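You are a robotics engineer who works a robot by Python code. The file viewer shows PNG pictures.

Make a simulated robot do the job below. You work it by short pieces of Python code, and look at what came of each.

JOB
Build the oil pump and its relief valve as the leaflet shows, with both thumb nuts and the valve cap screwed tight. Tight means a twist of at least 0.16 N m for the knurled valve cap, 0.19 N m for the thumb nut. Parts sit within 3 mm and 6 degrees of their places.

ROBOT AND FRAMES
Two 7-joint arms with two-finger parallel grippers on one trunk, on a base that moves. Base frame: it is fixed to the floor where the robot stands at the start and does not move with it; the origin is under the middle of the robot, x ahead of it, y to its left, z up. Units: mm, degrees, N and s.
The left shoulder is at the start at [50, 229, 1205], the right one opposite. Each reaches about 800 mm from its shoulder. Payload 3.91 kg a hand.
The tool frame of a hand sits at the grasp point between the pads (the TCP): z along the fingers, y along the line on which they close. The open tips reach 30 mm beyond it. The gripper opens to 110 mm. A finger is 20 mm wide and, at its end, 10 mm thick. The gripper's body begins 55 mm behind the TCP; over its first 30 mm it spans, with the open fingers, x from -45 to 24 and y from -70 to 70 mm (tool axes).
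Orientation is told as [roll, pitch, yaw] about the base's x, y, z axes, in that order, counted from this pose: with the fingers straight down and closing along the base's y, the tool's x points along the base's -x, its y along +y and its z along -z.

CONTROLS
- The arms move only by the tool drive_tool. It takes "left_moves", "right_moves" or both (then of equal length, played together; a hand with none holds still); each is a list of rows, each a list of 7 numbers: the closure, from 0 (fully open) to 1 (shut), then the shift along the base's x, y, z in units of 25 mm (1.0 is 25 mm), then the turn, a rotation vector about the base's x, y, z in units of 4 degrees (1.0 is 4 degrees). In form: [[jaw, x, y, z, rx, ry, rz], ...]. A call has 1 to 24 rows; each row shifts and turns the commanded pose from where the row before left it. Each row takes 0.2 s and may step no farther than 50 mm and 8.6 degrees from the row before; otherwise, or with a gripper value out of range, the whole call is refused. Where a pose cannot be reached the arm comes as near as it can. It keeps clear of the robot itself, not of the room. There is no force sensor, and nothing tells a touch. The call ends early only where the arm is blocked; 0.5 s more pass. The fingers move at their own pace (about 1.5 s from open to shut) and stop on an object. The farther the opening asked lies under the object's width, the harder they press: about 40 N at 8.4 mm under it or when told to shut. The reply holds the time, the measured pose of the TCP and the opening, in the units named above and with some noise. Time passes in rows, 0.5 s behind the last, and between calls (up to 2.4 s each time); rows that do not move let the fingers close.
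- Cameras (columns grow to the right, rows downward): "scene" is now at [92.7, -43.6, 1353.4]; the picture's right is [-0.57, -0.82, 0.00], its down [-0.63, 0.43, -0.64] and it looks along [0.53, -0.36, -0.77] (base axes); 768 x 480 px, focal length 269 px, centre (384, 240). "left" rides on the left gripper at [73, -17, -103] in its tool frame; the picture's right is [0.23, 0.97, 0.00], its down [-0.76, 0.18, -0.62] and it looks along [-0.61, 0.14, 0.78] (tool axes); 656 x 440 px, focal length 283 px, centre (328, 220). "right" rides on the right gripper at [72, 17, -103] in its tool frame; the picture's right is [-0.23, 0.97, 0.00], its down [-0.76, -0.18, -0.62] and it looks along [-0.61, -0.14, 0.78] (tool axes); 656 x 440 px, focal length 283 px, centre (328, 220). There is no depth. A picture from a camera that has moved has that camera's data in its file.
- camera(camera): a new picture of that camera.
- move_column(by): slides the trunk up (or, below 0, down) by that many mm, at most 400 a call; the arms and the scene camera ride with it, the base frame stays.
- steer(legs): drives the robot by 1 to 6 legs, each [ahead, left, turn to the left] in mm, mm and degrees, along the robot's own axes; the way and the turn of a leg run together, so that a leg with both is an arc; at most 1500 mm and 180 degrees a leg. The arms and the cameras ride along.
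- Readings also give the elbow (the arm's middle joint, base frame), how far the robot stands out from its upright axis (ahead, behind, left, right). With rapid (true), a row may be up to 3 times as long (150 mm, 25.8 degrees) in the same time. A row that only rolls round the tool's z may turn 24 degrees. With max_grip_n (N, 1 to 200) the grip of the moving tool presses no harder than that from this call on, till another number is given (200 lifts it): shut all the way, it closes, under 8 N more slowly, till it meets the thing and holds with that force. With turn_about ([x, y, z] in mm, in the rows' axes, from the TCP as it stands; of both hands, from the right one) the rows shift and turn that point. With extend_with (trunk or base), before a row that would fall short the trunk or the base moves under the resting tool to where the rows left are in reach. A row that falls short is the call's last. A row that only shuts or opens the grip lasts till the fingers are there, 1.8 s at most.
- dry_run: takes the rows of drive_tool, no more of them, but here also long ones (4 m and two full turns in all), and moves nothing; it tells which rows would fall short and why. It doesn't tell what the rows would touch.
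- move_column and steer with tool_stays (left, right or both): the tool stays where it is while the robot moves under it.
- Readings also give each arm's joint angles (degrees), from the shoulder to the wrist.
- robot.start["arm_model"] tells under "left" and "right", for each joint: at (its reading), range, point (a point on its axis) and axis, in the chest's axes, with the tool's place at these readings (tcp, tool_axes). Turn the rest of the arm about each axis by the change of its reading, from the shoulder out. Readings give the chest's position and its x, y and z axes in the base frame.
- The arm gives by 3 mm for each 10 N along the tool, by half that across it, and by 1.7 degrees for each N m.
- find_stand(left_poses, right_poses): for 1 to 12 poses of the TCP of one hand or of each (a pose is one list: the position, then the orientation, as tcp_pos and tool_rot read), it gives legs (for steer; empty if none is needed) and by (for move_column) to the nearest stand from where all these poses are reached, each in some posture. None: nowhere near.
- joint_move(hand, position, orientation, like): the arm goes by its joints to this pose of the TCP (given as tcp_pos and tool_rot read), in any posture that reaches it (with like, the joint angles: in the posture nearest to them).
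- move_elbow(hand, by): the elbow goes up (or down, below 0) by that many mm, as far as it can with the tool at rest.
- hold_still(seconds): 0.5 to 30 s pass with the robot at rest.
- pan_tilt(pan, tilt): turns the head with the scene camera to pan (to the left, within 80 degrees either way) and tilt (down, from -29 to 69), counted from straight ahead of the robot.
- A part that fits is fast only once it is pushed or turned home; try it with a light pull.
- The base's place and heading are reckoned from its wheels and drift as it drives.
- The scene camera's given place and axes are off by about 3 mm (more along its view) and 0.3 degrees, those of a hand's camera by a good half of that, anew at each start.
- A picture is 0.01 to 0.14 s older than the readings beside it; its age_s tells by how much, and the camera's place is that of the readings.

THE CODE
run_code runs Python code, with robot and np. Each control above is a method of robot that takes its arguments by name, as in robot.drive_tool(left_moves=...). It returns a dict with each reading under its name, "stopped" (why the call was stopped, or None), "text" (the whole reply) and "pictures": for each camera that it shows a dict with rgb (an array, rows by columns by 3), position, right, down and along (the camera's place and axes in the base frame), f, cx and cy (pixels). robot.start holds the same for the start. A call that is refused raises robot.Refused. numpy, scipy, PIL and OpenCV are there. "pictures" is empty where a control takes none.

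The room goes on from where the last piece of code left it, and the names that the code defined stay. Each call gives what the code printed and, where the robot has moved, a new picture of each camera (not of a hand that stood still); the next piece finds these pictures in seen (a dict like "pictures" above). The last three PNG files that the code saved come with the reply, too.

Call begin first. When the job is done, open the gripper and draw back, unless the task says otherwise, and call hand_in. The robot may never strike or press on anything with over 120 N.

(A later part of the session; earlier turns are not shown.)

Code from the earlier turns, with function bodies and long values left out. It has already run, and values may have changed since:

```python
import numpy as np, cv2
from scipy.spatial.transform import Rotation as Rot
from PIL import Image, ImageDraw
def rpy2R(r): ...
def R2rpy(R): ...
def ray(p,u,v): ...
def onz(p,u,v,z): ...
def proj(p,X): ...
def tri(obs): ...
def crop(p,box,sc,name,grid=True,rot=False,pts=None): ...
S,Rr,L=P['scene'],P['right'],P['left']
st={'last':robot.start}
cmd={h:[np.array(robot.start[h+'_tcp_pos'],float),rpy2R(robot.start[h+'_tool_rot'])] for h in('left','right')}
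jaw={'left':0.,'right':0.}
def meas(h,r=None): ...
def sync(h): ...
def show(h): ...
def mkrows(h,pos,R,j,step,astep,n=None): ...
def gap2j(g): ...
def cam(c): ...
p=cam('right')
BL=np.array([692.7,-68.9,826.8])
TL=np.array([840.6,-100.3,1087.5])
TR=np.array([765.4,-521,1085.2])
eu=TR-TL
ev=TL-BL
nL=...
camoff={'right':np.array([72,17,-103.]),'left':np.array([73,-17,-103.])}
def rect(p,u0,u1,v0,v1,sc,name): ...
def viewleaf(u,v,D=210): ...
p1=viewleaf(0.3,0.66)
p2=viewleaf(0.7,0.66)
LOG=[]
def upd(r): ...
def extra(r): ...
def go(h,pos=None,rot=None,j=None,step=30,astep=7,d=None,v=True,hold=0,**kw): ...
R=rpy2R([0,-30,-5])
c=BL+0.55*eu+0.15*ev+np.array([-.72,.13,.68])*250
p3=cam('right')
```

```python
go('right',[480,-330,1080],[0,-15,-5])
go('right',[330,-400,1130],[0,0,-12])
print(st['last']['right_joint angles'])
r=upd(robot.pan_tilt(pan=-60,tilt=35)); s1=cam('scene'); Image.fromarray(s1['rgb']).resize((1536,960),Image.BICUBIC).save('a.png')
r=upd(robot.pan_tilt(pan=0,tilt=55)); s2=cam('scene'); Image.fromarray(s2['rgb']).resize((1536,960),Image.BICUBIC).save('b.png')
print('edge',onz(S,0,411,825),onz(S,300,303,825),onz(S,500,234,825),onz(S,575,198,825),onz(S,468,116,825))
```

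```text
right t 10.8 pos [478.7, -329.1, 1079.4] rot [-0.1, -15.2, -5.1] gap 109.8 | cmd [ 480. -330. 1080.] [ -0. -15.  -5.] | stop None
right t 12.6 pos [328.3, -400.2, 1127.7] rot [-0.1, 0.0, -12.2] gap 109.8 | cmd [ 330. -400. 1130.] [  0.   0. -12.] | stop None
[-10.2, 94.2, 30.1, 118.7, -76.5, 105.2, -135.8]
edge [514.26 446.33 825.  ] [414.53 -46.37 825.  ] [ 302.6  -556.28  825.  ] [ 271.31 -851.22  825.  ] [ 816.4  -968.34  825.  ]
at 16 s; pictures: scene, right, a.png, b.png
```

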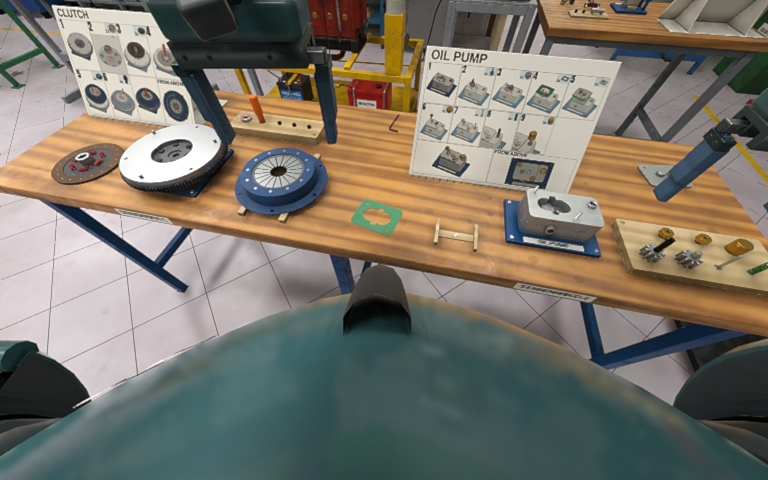

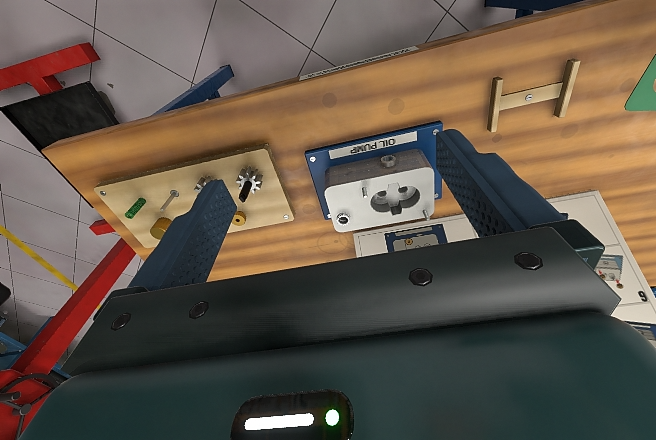

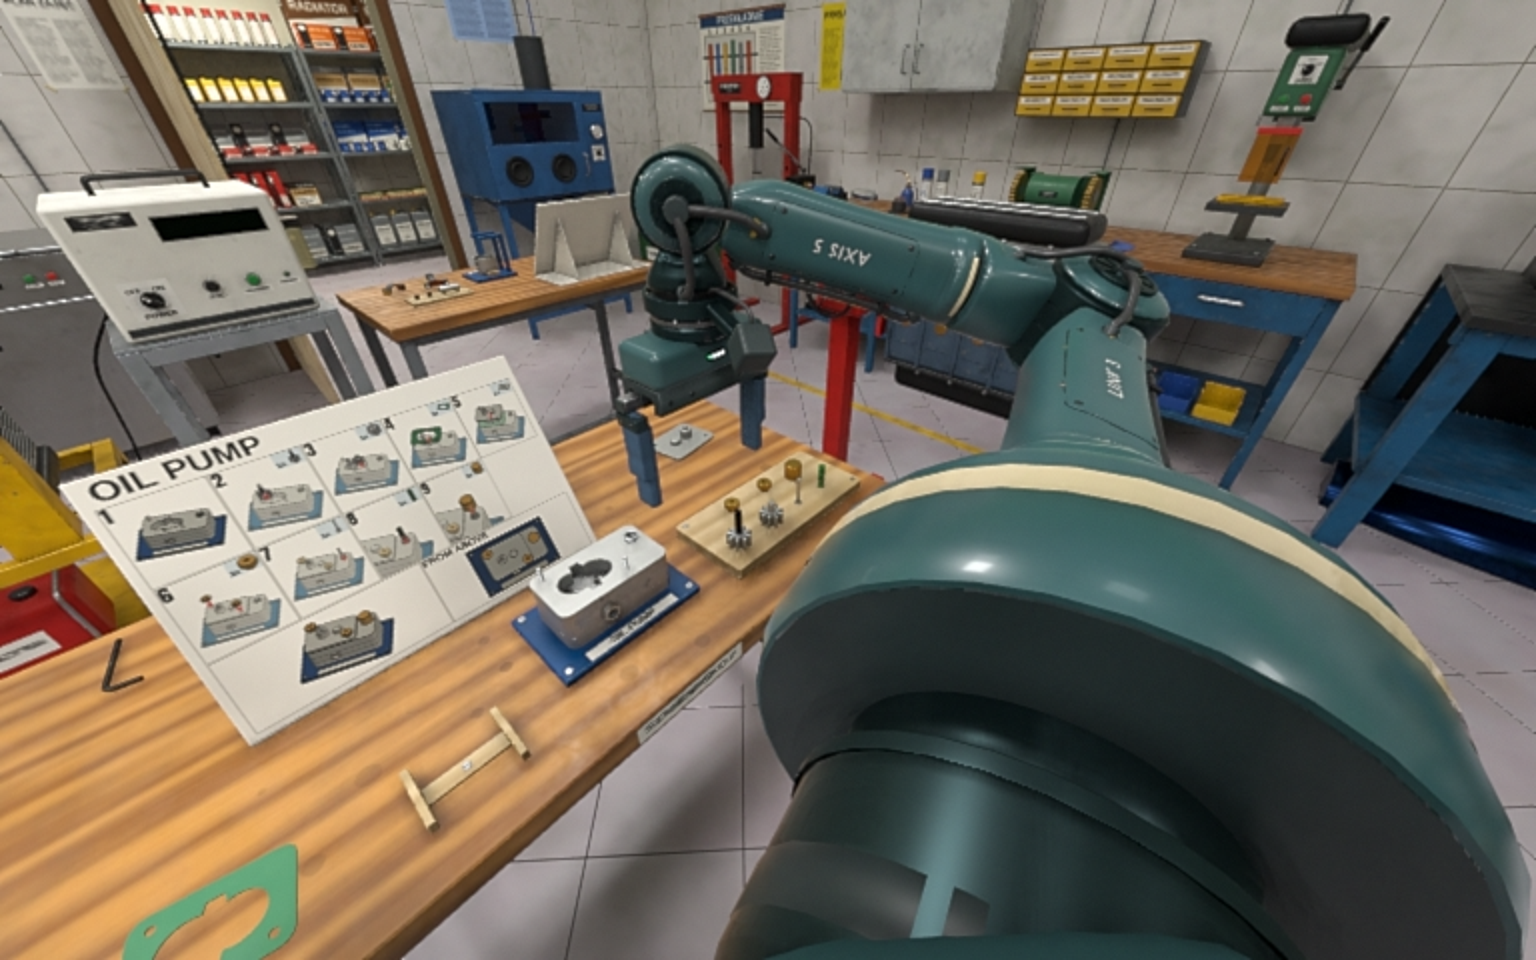

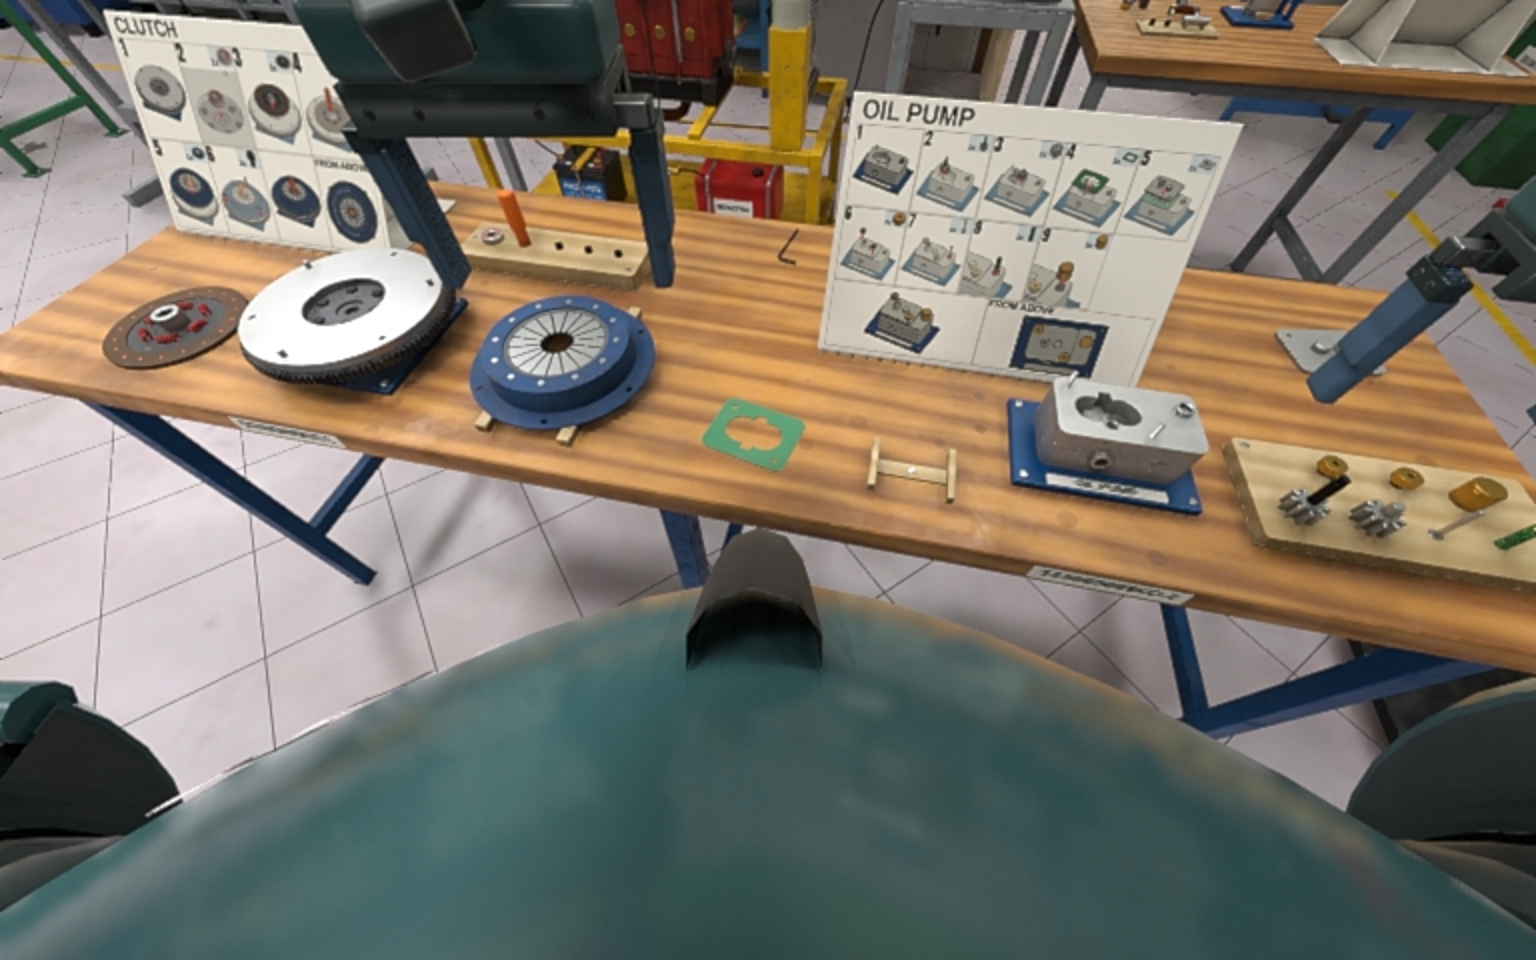

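```python
a=np.radians(-11.8); eU=np.array([np.cos(a),np.sin(a),0]); eW=np.array([-np.sin(a),np.cos(a),0])
def uw(X): return np.array([X@eU,X@eW,X[2]])
print(uw(onz(Rr,217,52,0)),uw(onz(Rr,464,45,0)),uw(onz(s2,599,366,0)))
print('engine stand',uw(onz(seen['right'],98,52,50)),uw(onz(seen['right'],95,85,100)))
print('cover',uw(onz(s1,341,220,830)))
# kinematic model
AM=robot.start['arm_model']
def fk(h,q):
    m=AM[h]; R=np.eye(3); t=np.zeros(3); pts=[]
    for i in range(7):
        Ri=Rot.from_rotvec(np.array(m['axis'][i])/np.linalg.norm(m['axis'][i])*np.radians(q[i]-m['at'][i])).as_matrix(); p=np.array(m['point'][i])
        pts.append(R@p+t)
        t=R@(p-Ri@p)+t; R=R@Ri
    return R@np.array(m['tcp'])+t, R@np.array(m['tool_axes']).T, np.array(pts)
r=st['last']; print(fk('right',r['right_joint angles'])[0]+r['chest position'],r['right_tcp_pos'])
fs=robot.find_stand(right_poses=[[683,-789,850,0,0,-12],[500,-400,920,0,0,-12]]); print(fs['text'] if fs else None)
```

```text
[ 467.  -732.8    0. ] [465.47 212.51   0.  ] [ 532.02 -900.34    0.  ]
engine stand [  295.52 -1159.27    50.  ] [  384.82 -1211.62   100.  ]
cover [ 828.17 -630.26  830.  ]
[ 327.54 -401.35 1128.42] [328.3, -400.4, 1127.7]
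legs: [[150.0, -375.0, 0.0], [0.0, 0.0, 15.0]]
by: -100.0
at 16 s; pictures: scene
```

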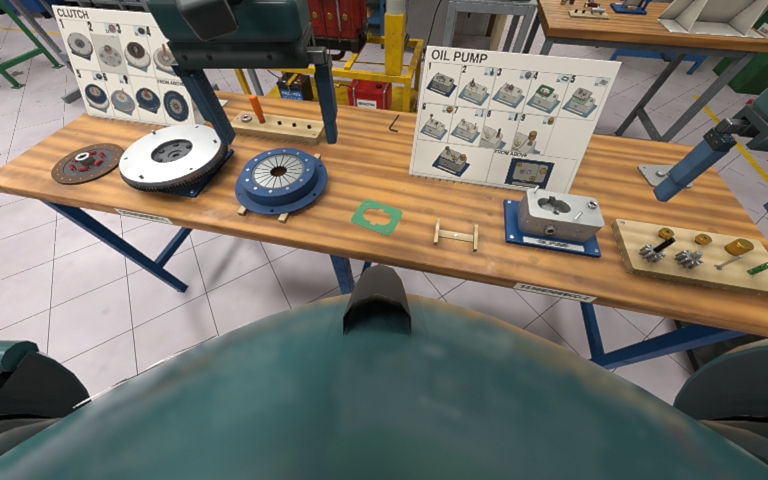

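```python
T=100*eU-320*eW; print(T)
r=upd(robot.steer(legs=[[0,0,-12.0],[0,-320,0],[100,0,0]])); print(r['text'])
sync('left');sync('right')
r=upd(robot.pan_tilt(pan=-10,tilt=48))
```

```text
[  32.45 -333.69    0.  ]
time: 20.8
left_tcp_pos: [429.3, -296.9, 1179.5]
left_tool_rot: [0.0, 0.0, -11.8]
left_finger_gap: 109.7
left_joint angles: [122.0, 36.8, -96.5, 109.3, -61.7, 93.8, -107.9]
left_elbow: [378.6, 0.0, 1344.0]
right_tcp_pos: [269.7, -795.9, 1128.1]
right_tool_rot: [-0.1, -0.1, -24.1]
right_finger_gap: 109.8
right_joint angles: [-10.3, 94.5, 30.1, 118.6, -76.4, 105.1, -135.8]
right_elbow: [-7.2, -878.1, 1235.1]
trunk travel left (down, up): [-425.0, 78.0]
robot x, y, heading: [35.1, -334.9, -11.6]
stands out: [427.0, 295.0, 459.0, 600.0]
chest position: [31.5, -335.5, 1204.9]
chest axes: [[0.9787, -0.2053, -0.0007], [0.2053, 0.9787, -0.0001], [0.0007, 0.0, 1.0]]
head pan, tilt: [0.0, 55.0]
at 22 s; pictures: scene, right, left
```

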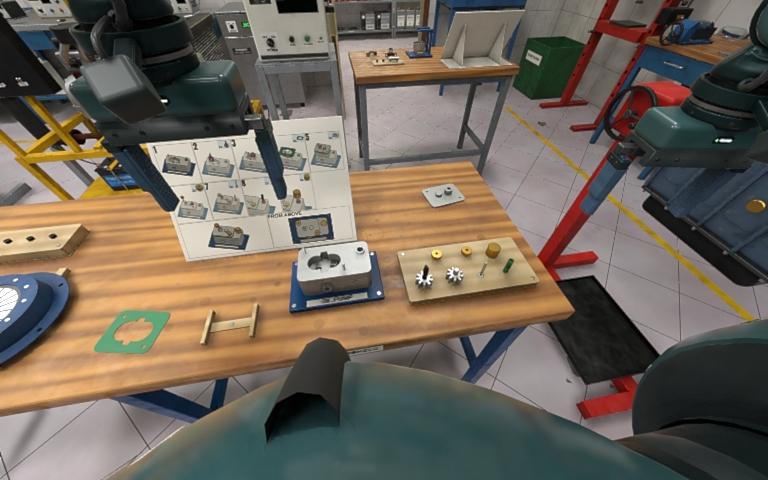

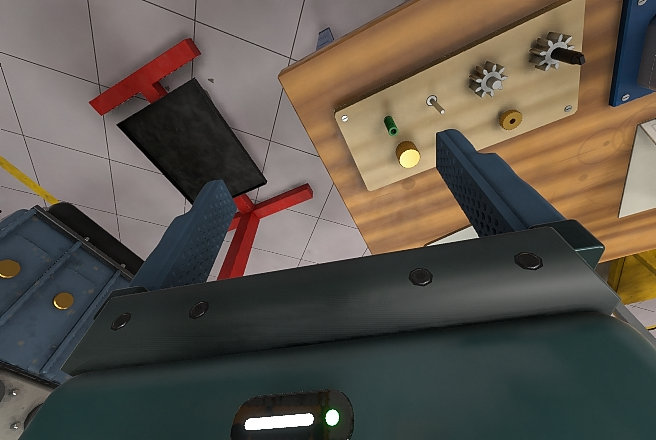

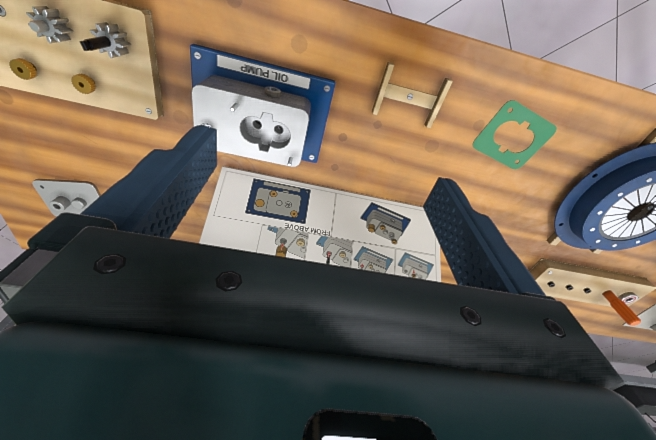

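```python
V={}
def snap(name,c='right'):
    r=robot.camera(camera=c); p=r['pictures'][c]
    if c+'_tcp_pos' in r: p['tcp']=meas(c,r)
    elif c!='scene': p['tcp']=meas(c)
    V[name]=p; return p
go('left',[450,20,1100],[0,0,-12])
go('right',[400,-600,1080],[0,0,-12])
go('right',[505,-400,975],[0,0,-12],hold=2)
print(st['last']['right_joint angles'])
p=snap('p0'); print(p.keys())
crop(p,(180,0,500,220),4.5,'a.png')
```

```text
left t 24.5 pos [450.2, 21.4, 1099.5] rot [-0.1, 0.0, -11.8] gap 109.7 | cmd [ 450.   20. 1100.] [  0.   0. -12.] | stop None
right t 26.8 pos [400.0, -599.5, 1080.5] rot [0.0, 0.1, -12.2] gap 109.8 | cmd [ 400. -600. 1080.] [  0.   0. -12.] | stop None
right t 27.9 pos [430.6, -544.1, 1050.9] rot [0.0, 0.1, -12.2] gap 109.8 | cmd [ 505. -400.  975.] [  0.   0. -12.] | stop None
['right hand out of reach, approached as far as the arm can: row 3 (row 3: joint 1, 2 at its end (1 is at the shoulder); short by 14.0 mm and 0.0 degrees)']
DEVIATION [ -74.4 -144.1   75.9] 0.22360677504512735 time: 27.9
left_tcp_pos: [449.1, 20.6, 1099.1]
left_tool_rot: [0.0, 0.0, -11.8]
left_finger_gap: 109.7
left_joint angles: [114.3, 90.7, -97.8, 114.9, -83.2, 105.0, -154.8]
left_elbow: [206.8, 178.8, 1210.2]
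right_tcp_pos: [430.6, -544.1, 1050.9]
right_tool_rot: [0.0, 0.1, -12.2]
right_finger_gap: 109.8
right_joint angles: [-66.3, 146.7, 67.2, 105.7, -73.0, 76.3, -113.0]
right_elbow: [245.5, -772.2, 1306.2]
right hand out of reach, approached as far as the arm can: row 3 (row 3: joint 1, 2 at its end (1 is at the shoulder); short by 14.0 mm and 0.0 degrees)
right joints allow a turn about the tool's z of: [280.0, -60.0]
trunk travel left (down, up): [-425.0, 78.0]
robot x, y, heading: [35.5, -335.0, -11.6]
stands out: [479.0, 295.0, 598.0, 451.0]
chest position: [30.9, -336.3, 1206.3]
chest axes: [[0.9787, -0.2053, 0.0003], [0.2053, 0.9787, 0.0], [-0.0003, 0.0001, 1.0]]
head pan, tilt: [-10.0, 47.9]
Traceback (most recent call last):
  File "code12", line 10, in <module>
    go('right',[505,-400,975],[0,0,-12],hold=2)
    ~~^^^^^^^^^^^^^^^^^^^^^^^^^^^^^^^^^^^^^^^^^
  File "code8", line 25, in go
    print('DEVIATION',mp-pos,ea,r['text']); sync(h); raise RuntimeError('deviation')
                                                     ^^^^^^^^^^^^^^^^^^^^^^^^^^^^^^^
RuntimeError: deviation
at 28 s; pictures: scene, right, left
```

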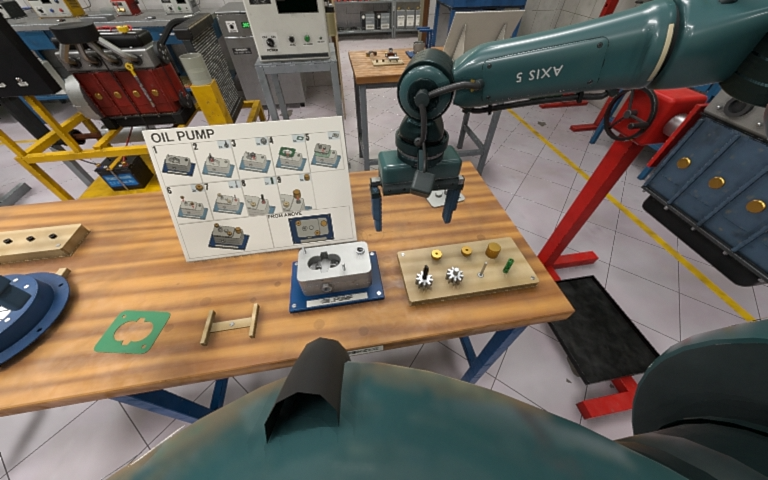

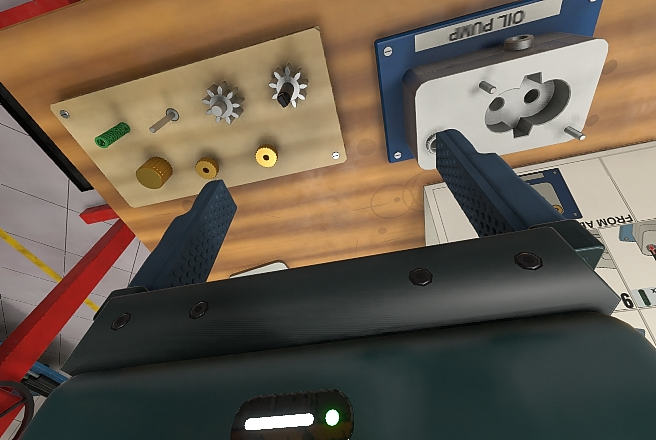

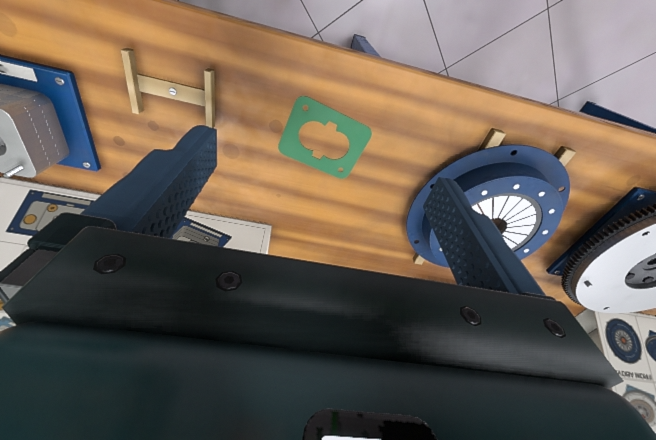

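```python
from scipy.optimize import least_squares
def tochest(pos,R,dz=0):
    r=st['last']; C=np.array(r['chest axes']).T; c=np.array(r['chest position'])+[0,0,dz]
    return C.T@(np.array(pos)-c),C.T@R
def ik(h,pos,R,q0,dz=0,w=0.02):
    pc,Rc=tochest(pos,R,dz); rg=np.array(AM[h]['range'])
    def f(q):
        p,Rq,_=fk(h,q)
        return np.r_[p-pc,3*Rot.from_matrix(Rq@Rc.T).as_rotvec(degrees=True),w*(q-q0)]
    s=least_squares(f,np.clip(q0,rg[:,0]+1,rg[:,1]-1),bounds=(rg[:,0],rg[:,1]))
    q=s.x; return q,np.linalg.norm(s.fun[:6]),np.min(np.minimum(q-rg[:,0],rg[:,1]-q)[:6]),fk(h,q)[2][3]
rng=np.random.default_rng(0)
for name,pos in(('pump',[505,-400,930]),('tray',[420,-680,880])):
    print(name); out=[]
    for i in range(25):
        rg=np.array(AM['right']['range']); q0=rng.uniform(rg[:,0],rg[:,1])
        q,e,m,el=ik('right',pos,rpy2R([0,0,-12]),q0)
        if e<1: out.append((m,q,el))
    for m,q,el in sorted(out,key=lambda x:-x[0])[:12]: print(round(m),q.round(),el.round())
```

```text
pump
27 [  88.    4. -104.   75.  -88.   76. -110.] [ 360. -232.  -13.]
27 [  90.    4. -107.   75.  -85.   74. -110.] [ 361. -230.   -4.]
25 [  75.    5.  -85.   75. -106.   90. -111.] [ 350. -237.  -80.]
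19 [ 68.   4. -75.  75.  65. -96.  66.] [ 340. -232. -111.]
12 [  61.    1.  -64.   75.   55. -103.   62.] [ 326. -219. -143.]
11 [  60.    1.  -63.   75.   53. -104.   62.] [ 323. -216. -148.]
5 [ 112.  -11. -142.   75.  137.  -49.   57.] [ 336. -156.   98.]
0 [  47.   -9.  -41.   75.   26. -115.   48.] [ 282. -165. -197.]
0 [  47.   -9.  -41.   75.   26. -115.   48.] [ 282. -165. -197.]
0 [  47.   -9.  -41.   75.   26. -115.   48.] [ 282. -165. -197.]
tray
44 [  81.   52. -103.  100.   81.  -71.   50.] [ 254. -460.  -37.]
38 [ 71.  52. -90. 100.  76. -77.  49.] [ 244. -463.  -67.]
23 [  96.   47. -124.  100.   89.  -60.   51.] [ 272. -446.   13.]
20 [  45.   47.  -53.   99. -119.   95. -138.] [ 216. -443. -152.]
18 [  99.   46. -129.  100.  -88.   57. -129.] [ 276. -440.   25.]
17 [ 40.  44. -47. 100.  57. -98.  40.] [ 211. -434. -169.]
2 [ 109.   38. -145.  100.  102.  -46.   49.] [ 293. -411.   67.]
0 [ 29. -23.  28. 100. 145. 114. 148.] [ 207. -116. -243.]
at 28 s; pictures: none, as the robot has not moved
```

```python
go('right',[300,-760,1130],[0,0,-12])
qa=np.array(st['last']['right_joint angles']);print(qa)
qb,e,m,el=ik('right',[330,-720,1130],rpy2R([0,0,-12]),np.array([100,75,-100,115,-80,100,-140.]));print(qb,e,m)
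for t in np.linspace(0,1,7):
    p,R,pts=fk('right',qa+(qb-qa)*t); print(p.round(),R[:,2].round(2),pts[3].round())
```

```text
right t 30.1 pos [297.8, -758.9, 1129.1] rot [0.2, 0.1, -11.7] gap 109.8 | cmd [ 300. -760. 1130.] [  0.   0. -12.] | stop None
[ -32.2  102.6   49.1  118.8  -72.6   98.7 -141.8]
[ 110.76   71.3   -91.39  117.39  -75.45  103.05 -132.18] 0.001935454084326578 11.951772250973804
[ 348. -359.  -76.] [ 0.  0. -1.] [ 105. -528.   63.]
[ 335. -386.  -80.] [ 0.01  0.05 -1.  ] [  75. -535.   45.]
[ 331. -390.  -92.] [ 0.02  0.13 -0.99] [  66. -539.   17.]
[ 337. -373. -103.] [ 0.01  0.19 -0.98] [  79. -538.   -7.]
[ 350. -346. -104.] [-0.01  0.2  -0.98] [ 109. -534.  -14.]
[ 363. -322.  -94.] [-0.01  0.14 -0.99] [ 141. -526.    3.]
[ 371. -314.  -76.] [ 0.  0. -1.] [ 161. -516.   41.]
at 30 s; pictures: scene, right
```

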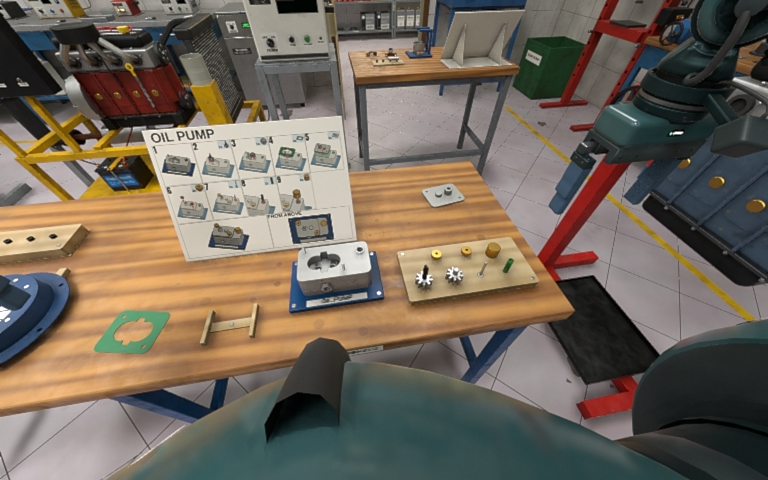

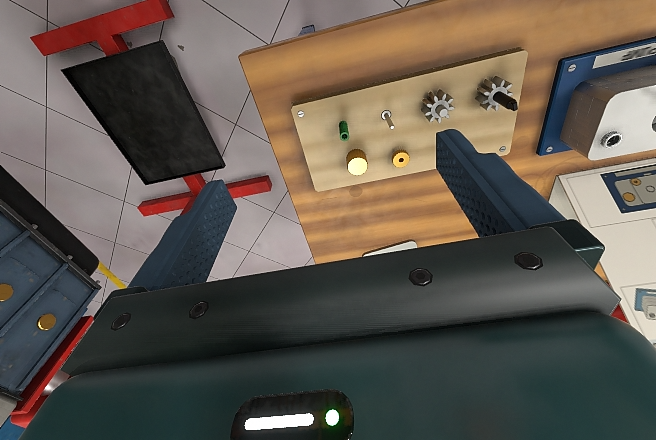

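```python
r=upd(robot.joint_move(hand='right',position=[330,-720,1130],orientation=[0,0,-12],like=[float(x) for x in qb])); sync('right'); show('right'); print(r['right_joint angles'],extra(r))
go('right',[430,-550,1060],[0,0,-12]); print(st['last']['right_joint angles'])
go('right',[505,-400,975],[0,0,-12],hold=2)
print(st['last']['right_joint angles'])
p=snap('p0'); print(p.keys())
crop(p,(180,0,500,220),4.5,'a.png')
```

```text
right t 35.2 pos [330.7, -719.3, 1129.5] rot [-0.2, 0.3, -12.1] gap 109.8 | cmd [ 330.7 -719.3 1129.5] [ -0.2   0.3 -12.1] | stop None
[106.8, 71.1, -86.5, 117.1, -76.0, 104.8, -131.7] []
right t 37.1 pos [430.5, -549.7, 1059.0] rot [0.1, -0.2, -12.0] gap 109.8 | cmd [ 430. -550. 1060.] [  0.   0. -12.] | stop None
[97.1, 37.3, -91.3, 106.5, -84.0, 91.1, -110.5]
right t 39.2 pos [506.0, -401.8, 975.9] rot [0.1, -0.2, -12.0] gap 109.8 | cmd [ 505. -400.  975.] [  0.   0. -12.] | stop None
[87.9, 6.2, -95.1, 77.1, -91.1, 84.1, -108.6]
dict_keys(['position', 'right', 'down', 'along', 'f', 'cx', 'cy', 'age_s', 'rgb', 'tcp'])
at 39 s; pictures: scene, right, a.png
```

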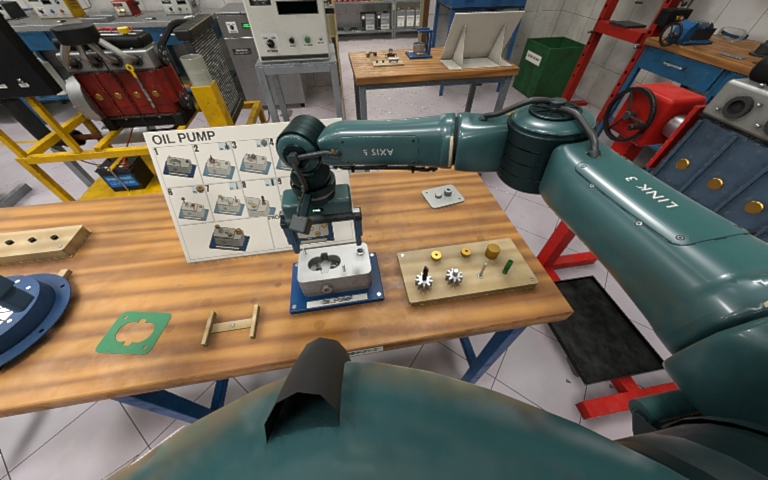

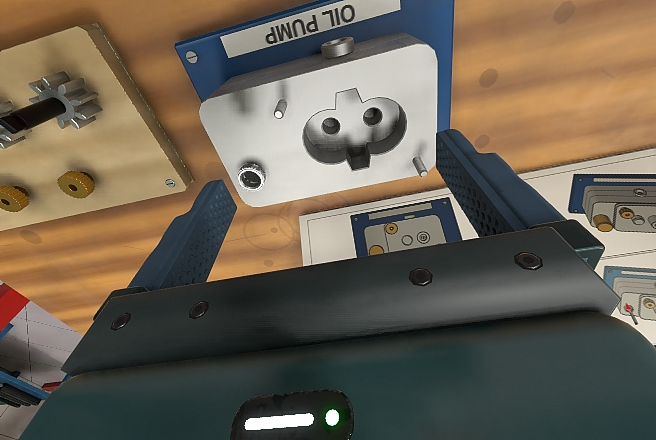

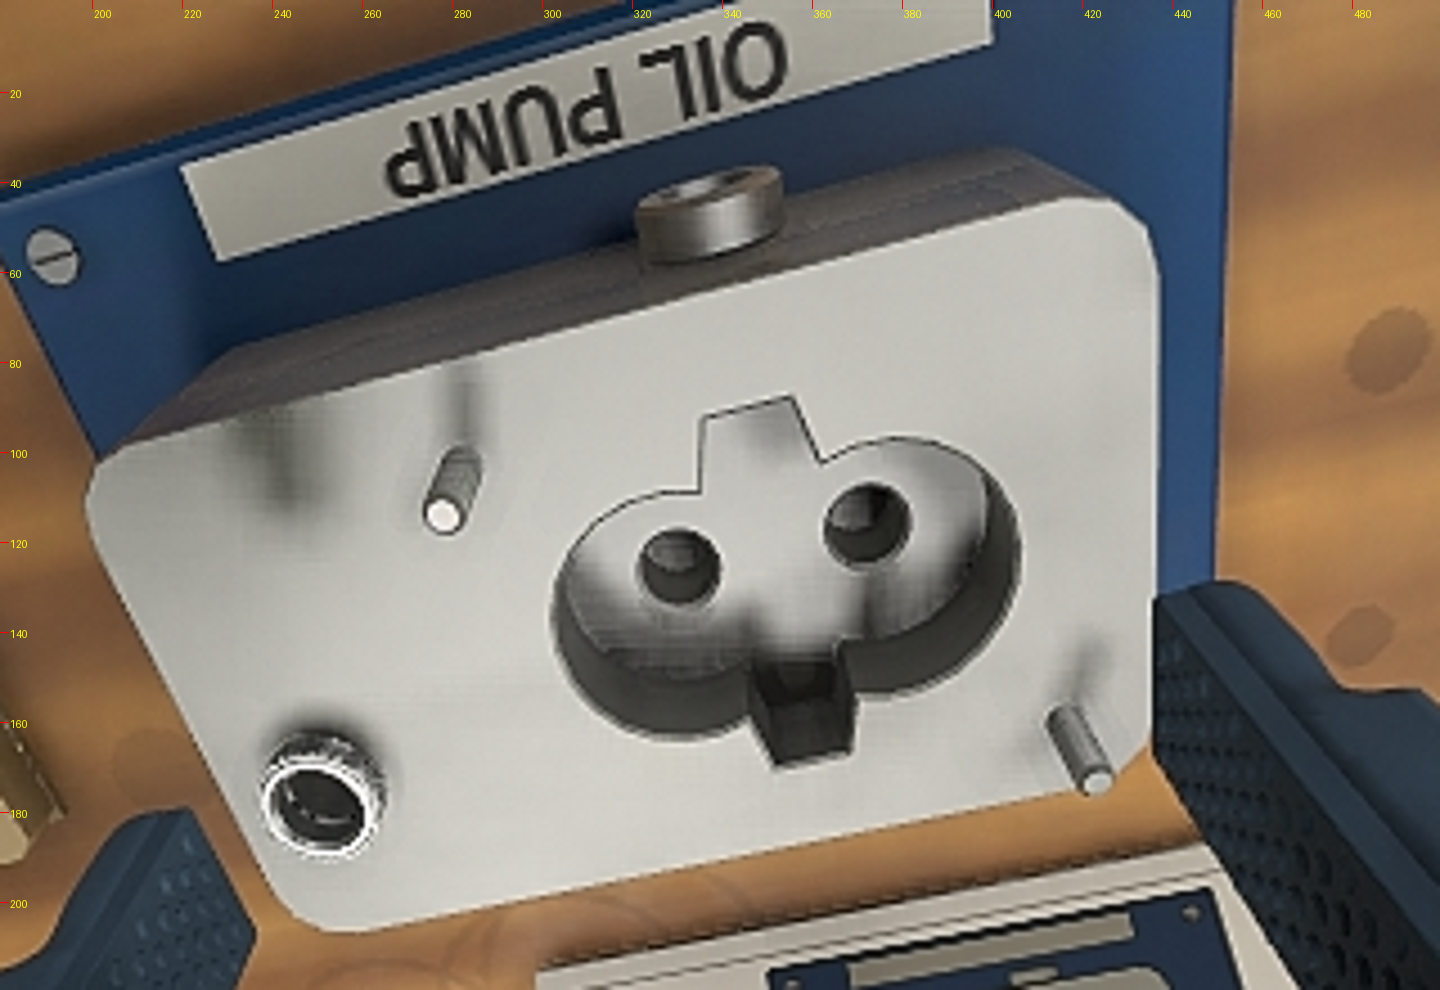

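```python
PC=np.array([508,-395,895.])
def viewat(h,X,yaw,D=85,ahead=0,side=0,name=None,pitch=0,roll=0):
    R=Rot.from_euler('z',yaw,degrees=True).as_matrix()@rpy2R([roll,pitch,0])
    go(h,np.array(X)-R@np.array([-ahead,side,D]),R,astep=8,hold=2,v=False)
    return snap(name,h)
for n,(yaw,D,ah,sd) in enumerate([(35,75,0,0),(-12,70,-10,0),(-12,130,20,0),(-60,75,0,0),(-105,75,0,0),(-150,75,0,0),(-195,75,0,0)]):
    viewat('right',PC,yaw,D,ah,sd,name='p%d'%(n+1)); show('right'); print(st['last']['right_joint angles'])
def sheet(names,box,sc,fn,cols=2):
    ims=[]
    for n in names:
        crop(V[n],box,sc,'t.png'); ims.append(Image.open('t.png').copy())
    import os; os.remove('t.png')
    w,h=ims[0].size; rows=(len(ims)+cols-1)//cols
    o=Image.new('RGB',(w*cols,h*rows))
    for i,im in enumerate(ims): o.paste(im,((i%cols)*w,(i//cols)*h))
    o.save(fn)
sheet(['p1','p2','p3','p4'],(180,0,500,260),2.5,'a.png'); sheet(['p5','p6','p7'],(180,0,500,260),2.5,'b.png')
```

```text
right t 40.8 pos [507.7, -396.4, 972.3] rot [0.1, -0.3, 35.4] gap 109.8 | cmd [ 508. -395.  970.] [ 0.  0. 35.] | stop None
[87.4, 5.2, -95.3, 75.5, -91.0, 83.7, -156.6]
right t 42.7 pos [517.1, -397.4, 966.5] rot [0.1, -0.2, -11.9] gap 109.8 | cmd [ 517.78 -397.08  965.  ] [  0.   0. -12.] | stop None
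[86.7, 4.1, -95.2, 72.5, -91.6, 83.6, -111.2]
right t 43.8 pos [488.5, -391.8, 1026.0] rot [0.1, -0.3, -11.8] gap 109.8 | cmd [ 488.44 -390.84 1025.  ] [  0.   0. -12.] | stop None
[92.2, 6.7, -91.6, 81.7, -87.9, 88.8, -105.0]
right t 45.4 pos [506.8, -395.6, 970.3] rot [-0.1, -0.5, -59.9] gap 109.8 | cmd [ 508. -395.  970.] [  0.   0. -60.] | stop None
[88.2, 4.6, -96.5, 75.3, -90.4, 83.3, -61.1]
right t 47.1 pos [507.1, -395.7, 970.3] rot [0.0, -0.5, -104.9] gap 109.8 | cmd [ 508. -395.  970.] [   0.    0. -105.] | stop None
[88.0, 4.5, -96.2, 74.9, -90.4, 83.7, -16.5]
right t 48.9 pos [509.2, -396.5, 970.9] rot [0.3, -0.3, -150.0] gap 109.8 | cmd [ 508. -395.  970.] [   0.    0. -150.] | stop None
[87.9, 4.5, -96.0, 74.9, -90.5, 83.9, 28.6]
right t 50.6 pos [508.1, -396.4, 970.2] rot [0.3, -0.3, 165.0] gap 109.8 | cmd [ 508. -395.  970.] [  0.   0. 165.] | stop None
[87.6, 4.7, -95.6, 74.9, -90.6, 84.0, 73.4]
at 51 s; pictures: scene, right, a.png, b.png
```

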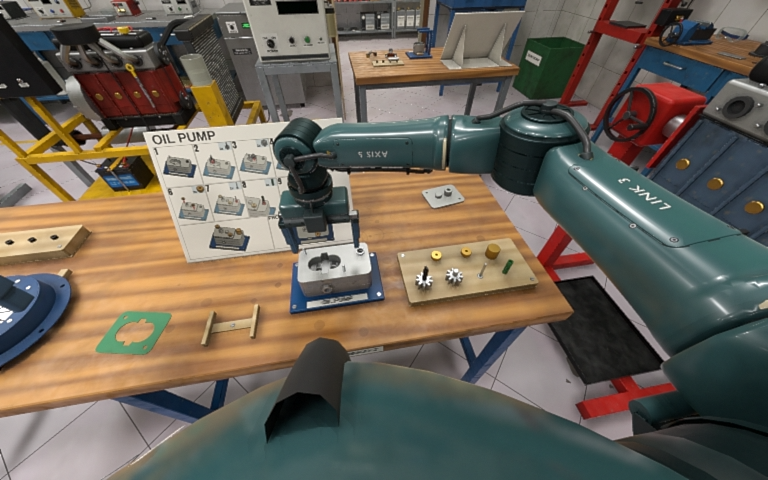

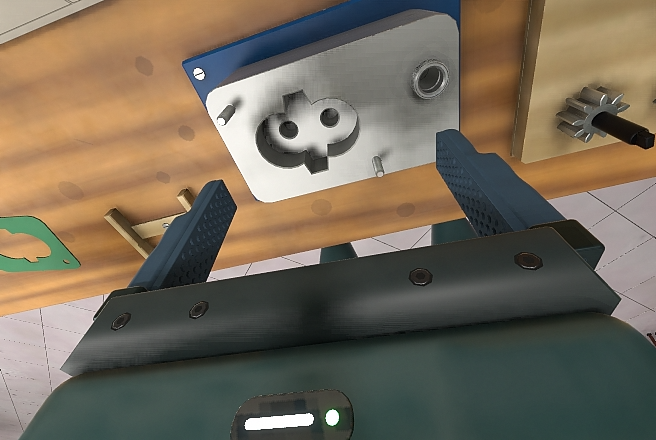

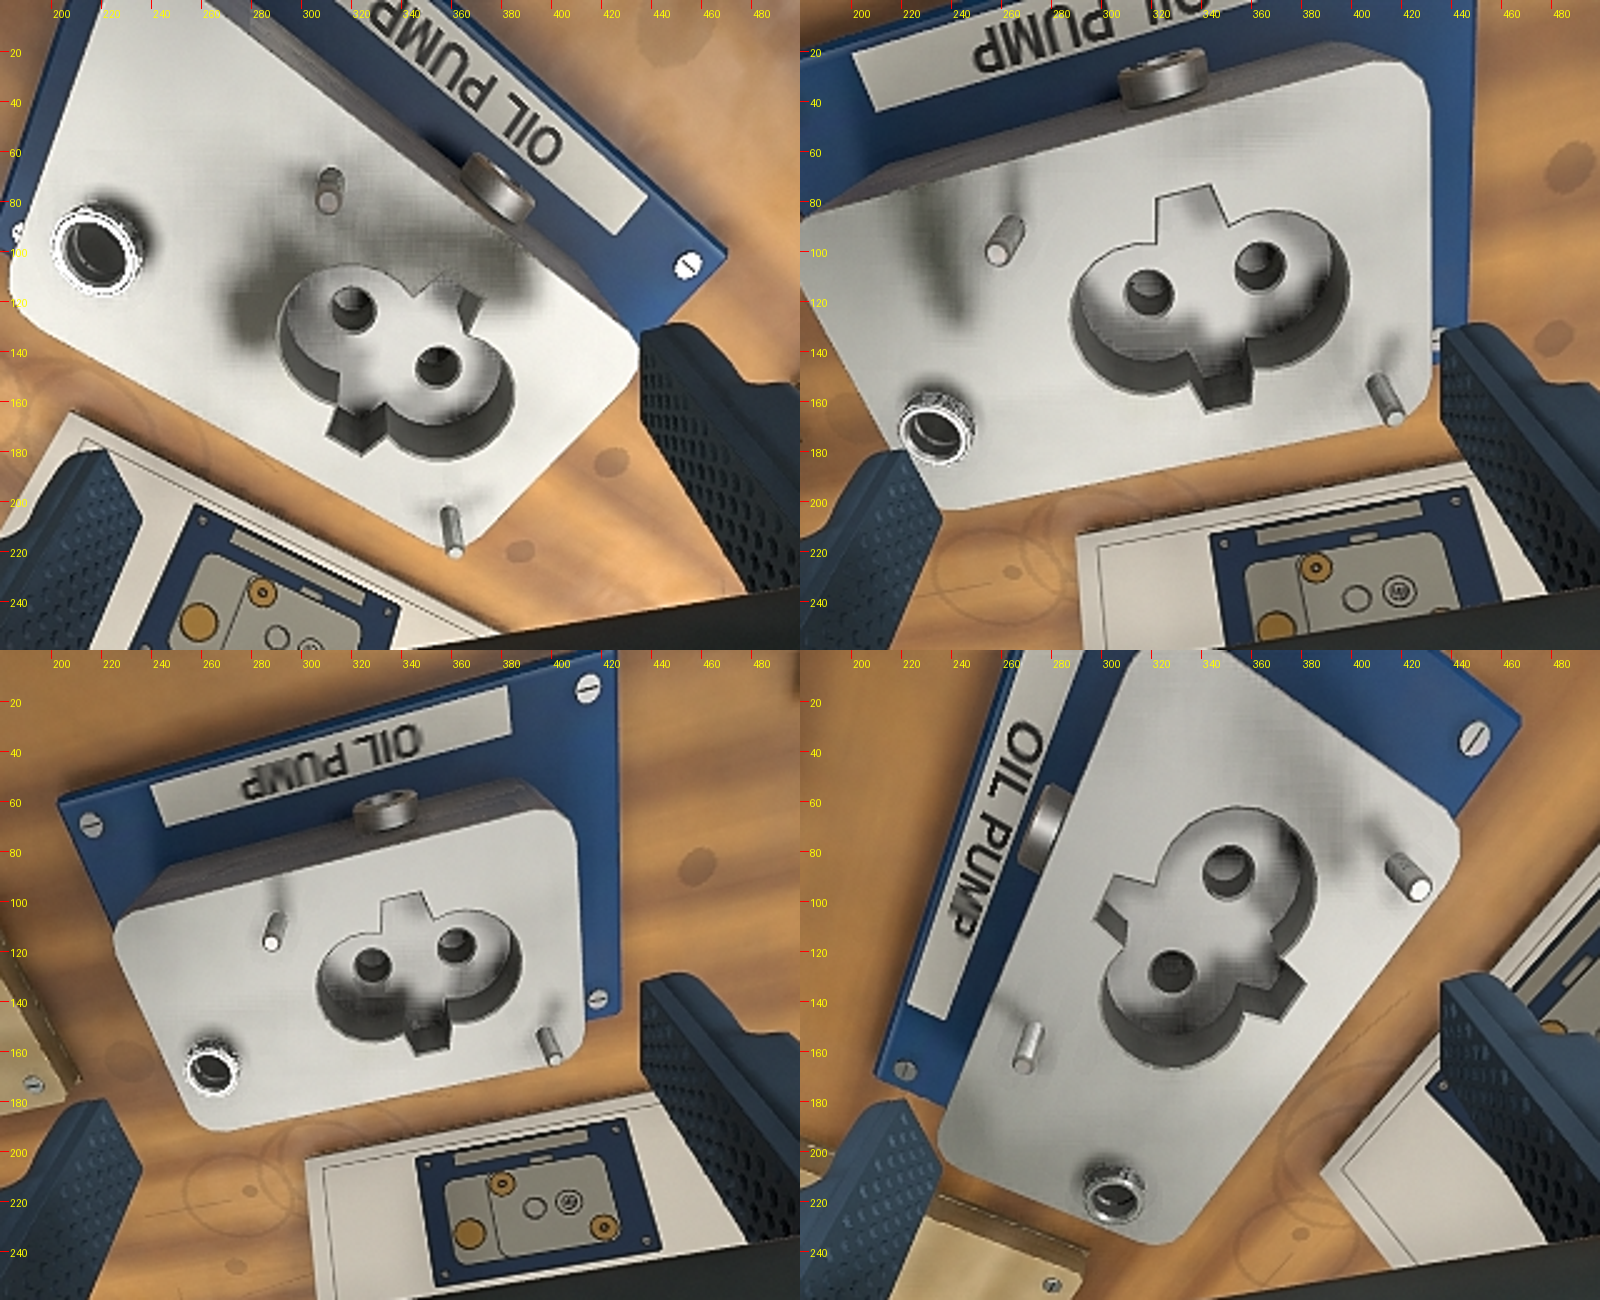

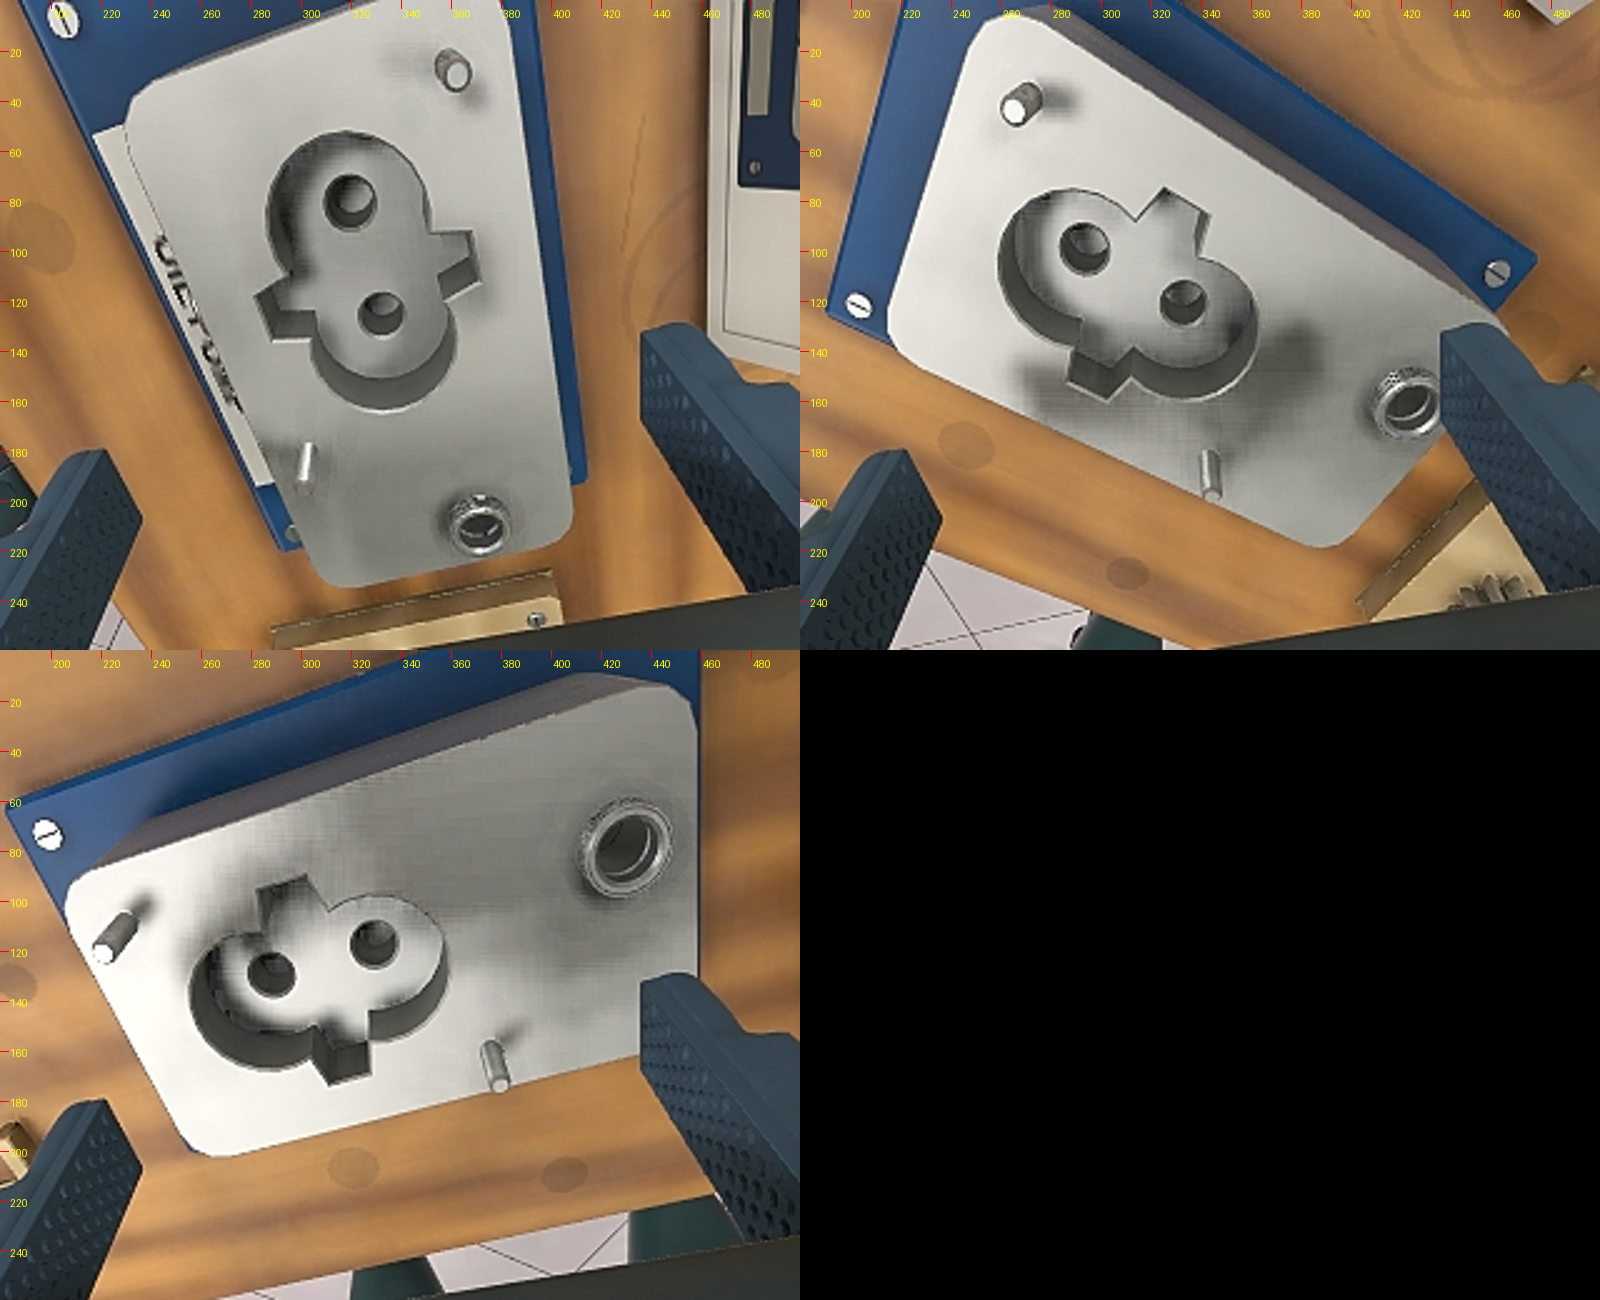

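```python
def px(x,y,sc=2.5,x0=180,y0=0): return (x0+x/sc-.5,y0+y/sc-.5)
OBS={'p1':dict(A=(438,367),B=(353,311),SL=(456,552),SR=(328,201),VT=(95,253),FL=(688,266)),
'p2':dict(A=(460,266),B=(349,293),SL=(595,419),SR=(197,254),VT=(135,433)),
'p3':dict(A=(456,296),B=(372,315),SL=(555,409),SR=(272,294),VT=(212,423),FL=(588,39),FR=(91,175),RL=(598,349)),
'p4':dict(A=(428,221),B=(372,322),SL=(620,238),SR=(223,416),VT=(314,550),RL=(674,89),FR=(105,420)),
'p5':dict(A=(349,201),B=(381,313),SL=(457,76),SR=(304,488),VT=(480,528),FL=(64,20)),
'p6':dict(A=(285,249),B=(383,303),SL=(215,111),SR=(412,494),VT=(611,404),FL=(59,306)),
'p7':dict(A=(271,324),B=(374,294),SL=(103,304),SR=(500,435),VT=(624,201),RL=(47,184))}
OBS={n:{k:px(*v) for k,v in o.items()} for n,o in OBS.items()}
OBS['p0']={k:px(*v,sc=4.5) for k,v in dict(A=(867,523),B=(679,567),SL=(1097,779),SR=(443,516),VT=(319,808),FR=(53,256)).items()}
def camR(p): 
    M=np.array([p['right'],p['down'],p['along']]).T; U,_,Wt=np.linalg.svd(M); return U@Wt
for n in sorted(OBS):
    p=V[n]; t,R=p['tcp']; print(n,R.T@(p['position']-t),(R.T@camR(p)).ravel().round(4))
keys=['A','B','SL','SR','VT','FL','FR','RL']
X0={k:tri([(V[n],*o[k]) for n,o in OBS.items() if k in o]) for k in keys}
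for k in keys: print(k,X0[k])
def corr(p,c):
    q=dict(p); M=camR(p); q['position']=p['position']+M@c[:3]; M=M@Rot.from_rotvec(np.radians(c[3:6])).as_matrix()
    q['right'],q['down'],q['along']=M.T
    if len(c)>6: q['f']=p['f']*(1+c[6]/100)
    return q
def f(x):
    c=x[:6]; res=[]
    for n,o in OBS.items():
        q=corr(V[n],c)
        for k,uv in o.items(): res+=list(proj(q,x[6+3*keys.index(k):9+3*keys.index(k)])-uv)
    return np.r_[res,c[:3]/1.7*.5,c[3:]/.17*.5]
s=least_squares(f,np.r_[np.zeros(6),np.concatenate([X0[k][0] for k in keys])])
print(s.x[:6],np.std(s.fun)); 
for i,k in enumerate(keys): print(k,s.x[6+3*i:9+3*i])
print(s.fun.round(1))
```

```text
p0 [  72.41   17.84 -102.02] [-0.23 -0.76 -0.61  0.97 -0.18 -0.14 -0.   -0.62  0.78]
p1 [  71.23   15.72 -102.25] [-0.23 -0.76 -0.61  0.97 -0.18 -0.14 -0.   -0.62  0.78]
p2 [  70.71   16.88 -102.92] [-0.23 -0.76 -0.61  0.97 -0.18 -0.14 -0.   -0.62  0.78]
p3 [  71.83   17.96 -103.05] [-0.23 -0.76 -0.61  0.97 -0.18 -0.14 -0.   -0.62  0.78]
p4 [  71.82   17.93 -103.36] [-0.23 -0.76 -0.6   0.97 -0.18 -0.14 -0.   -0.62  0.78]
p5 [  72.58   18.32 -103.74] [-0.23 -0.76 -0.61  0.97 -0.18 -0.14  0.   -0.62  0.78]
p6 [  73.8    15.17 -103.11] [-0.23 -0.76 -0.61  0.97 -0.18 -0.14 -0.   -0.62  0.78]
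p7 [  73.02   16.96 -103.5 ] [-0.23 -0.76 -0.61  0.97 -0.17 -0.14  0.   -0.62  0.78]
A (array([ 517.54, -368.59,  864.71]), [[1.6, -1.1], [1.1, -0.4], [0.4, -0.1], [1.9, 0.8], [1.7, -0.2], [1.6, 1.8], [1.3, 0.0], [0.8, -0.5]])
B (array([ 510.92, -399.85,  864.75]), [[1.5, -1.5], [1.2, -0.5], [0.4, 0.1], [1.7, 0.4], [1.5, -0.1], [1.7, 1.8], [1.1, 0.1], [0.7, -0.4]])
SL (array([ 552.32, -350.32,  908.89]), [[1.1, -0.9], [1.2, -1.0], [0.1, 0.3], [1.5, 1.2], [1.5, -1.0], [2.0, 2.7], [1.4, -0.6], [1.1, 0.1]])
SR (array([ 476.35, -418.43,  908.93]), [[2.0, -0.7], [1.5, -0.9], [-0.2, -0.4], [2.1, 0.4], [1.4, -0.3], [1.8, 2.2], [0.7, 0.0], [0.6, -0.9]])
VT (array([ 511.58, -466.01,  894.3 ]), [[2.2, -0.8], [1.0, -0.3], [0.0, -0.7], [1.9, -0.1], [1.5, 0.1], [1.6, 2.7], [1.8, -0.3], [0.6, -0.8]])
FL (array([ 467.17, -298.03,  831.86]), [[1.4, -0.3], [0.6, 0.0], [1.7, -1.3], [1.5, 1.4]])
FR (array([ 428.4 , -476.87,  834.51]), [[0.3, -0.3], [0.6, 0.9], [-0.3, -1.0]])
RL (array([ 577.81, -321.52,  831.02]), [[0.3, -0.3], [1.6, 0.1], [1.6, 0.5]])
[ 1.16 -0.44 -1.1  -0.   -0.09  0.15] 0.6346279620604747
A [ 518.05 -368.02  862.36]
B [ 511.31 -399.69  862.46]
SL [ 553.36 -349.68  907.13]
SR [ 476.21 -418.48  907.18]
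VT [ 511.82 -466.82  892.33]
FL [ 467.13 -296.74  829.48]
FR [ 427.94 -476.56  832.43]
RL [ 579.27 -320.62  827.95]
[ 0.4 -0.8  0.2 -0.9 -0.3 -0.6  0.1  0.1  0.7 -0.  -0.1 -0.   0.   0.1  0.2 -0.  -0.2 -0.6  0.3 -0.1  0.2  0.2 -0.3  0.  -0.3  0.3 -0.6  0.6 -1.2 -0.1 -0.9
 -0.3 -0.4  0.1  0.3  0.  -0.3 -0.2  0.9  0.6  0.9  0.2  0.2  1.   1.2  0.3  1.2 -0.2  0.4  0.   0.3  0.4  0.4 -0.7  0.4 -0.6 -0.2 -1.7  0.3 -0.7  0.6 -0.3
  0.4 -1.2 -0.   1.2  0.2  1.3 -0.3  1.9  0.3  1.6  0.2  2.   0.4  1.3 -0.5 -0.2 -0.8 -0.2 -0.9 -0.9 -1.2 -0.4 -0.4 -0.8  0.1  0.1 -0.2 -0.3 -0.3 -0.1 -0.2
  0.3 -0.7 -0.5 -0.4 -0.5 -0.1 -0.4  0.3 -0.1 -0.3 -0.  -0.3  0.4]
at 51 s; pictures: none, as the robot has not moved
```

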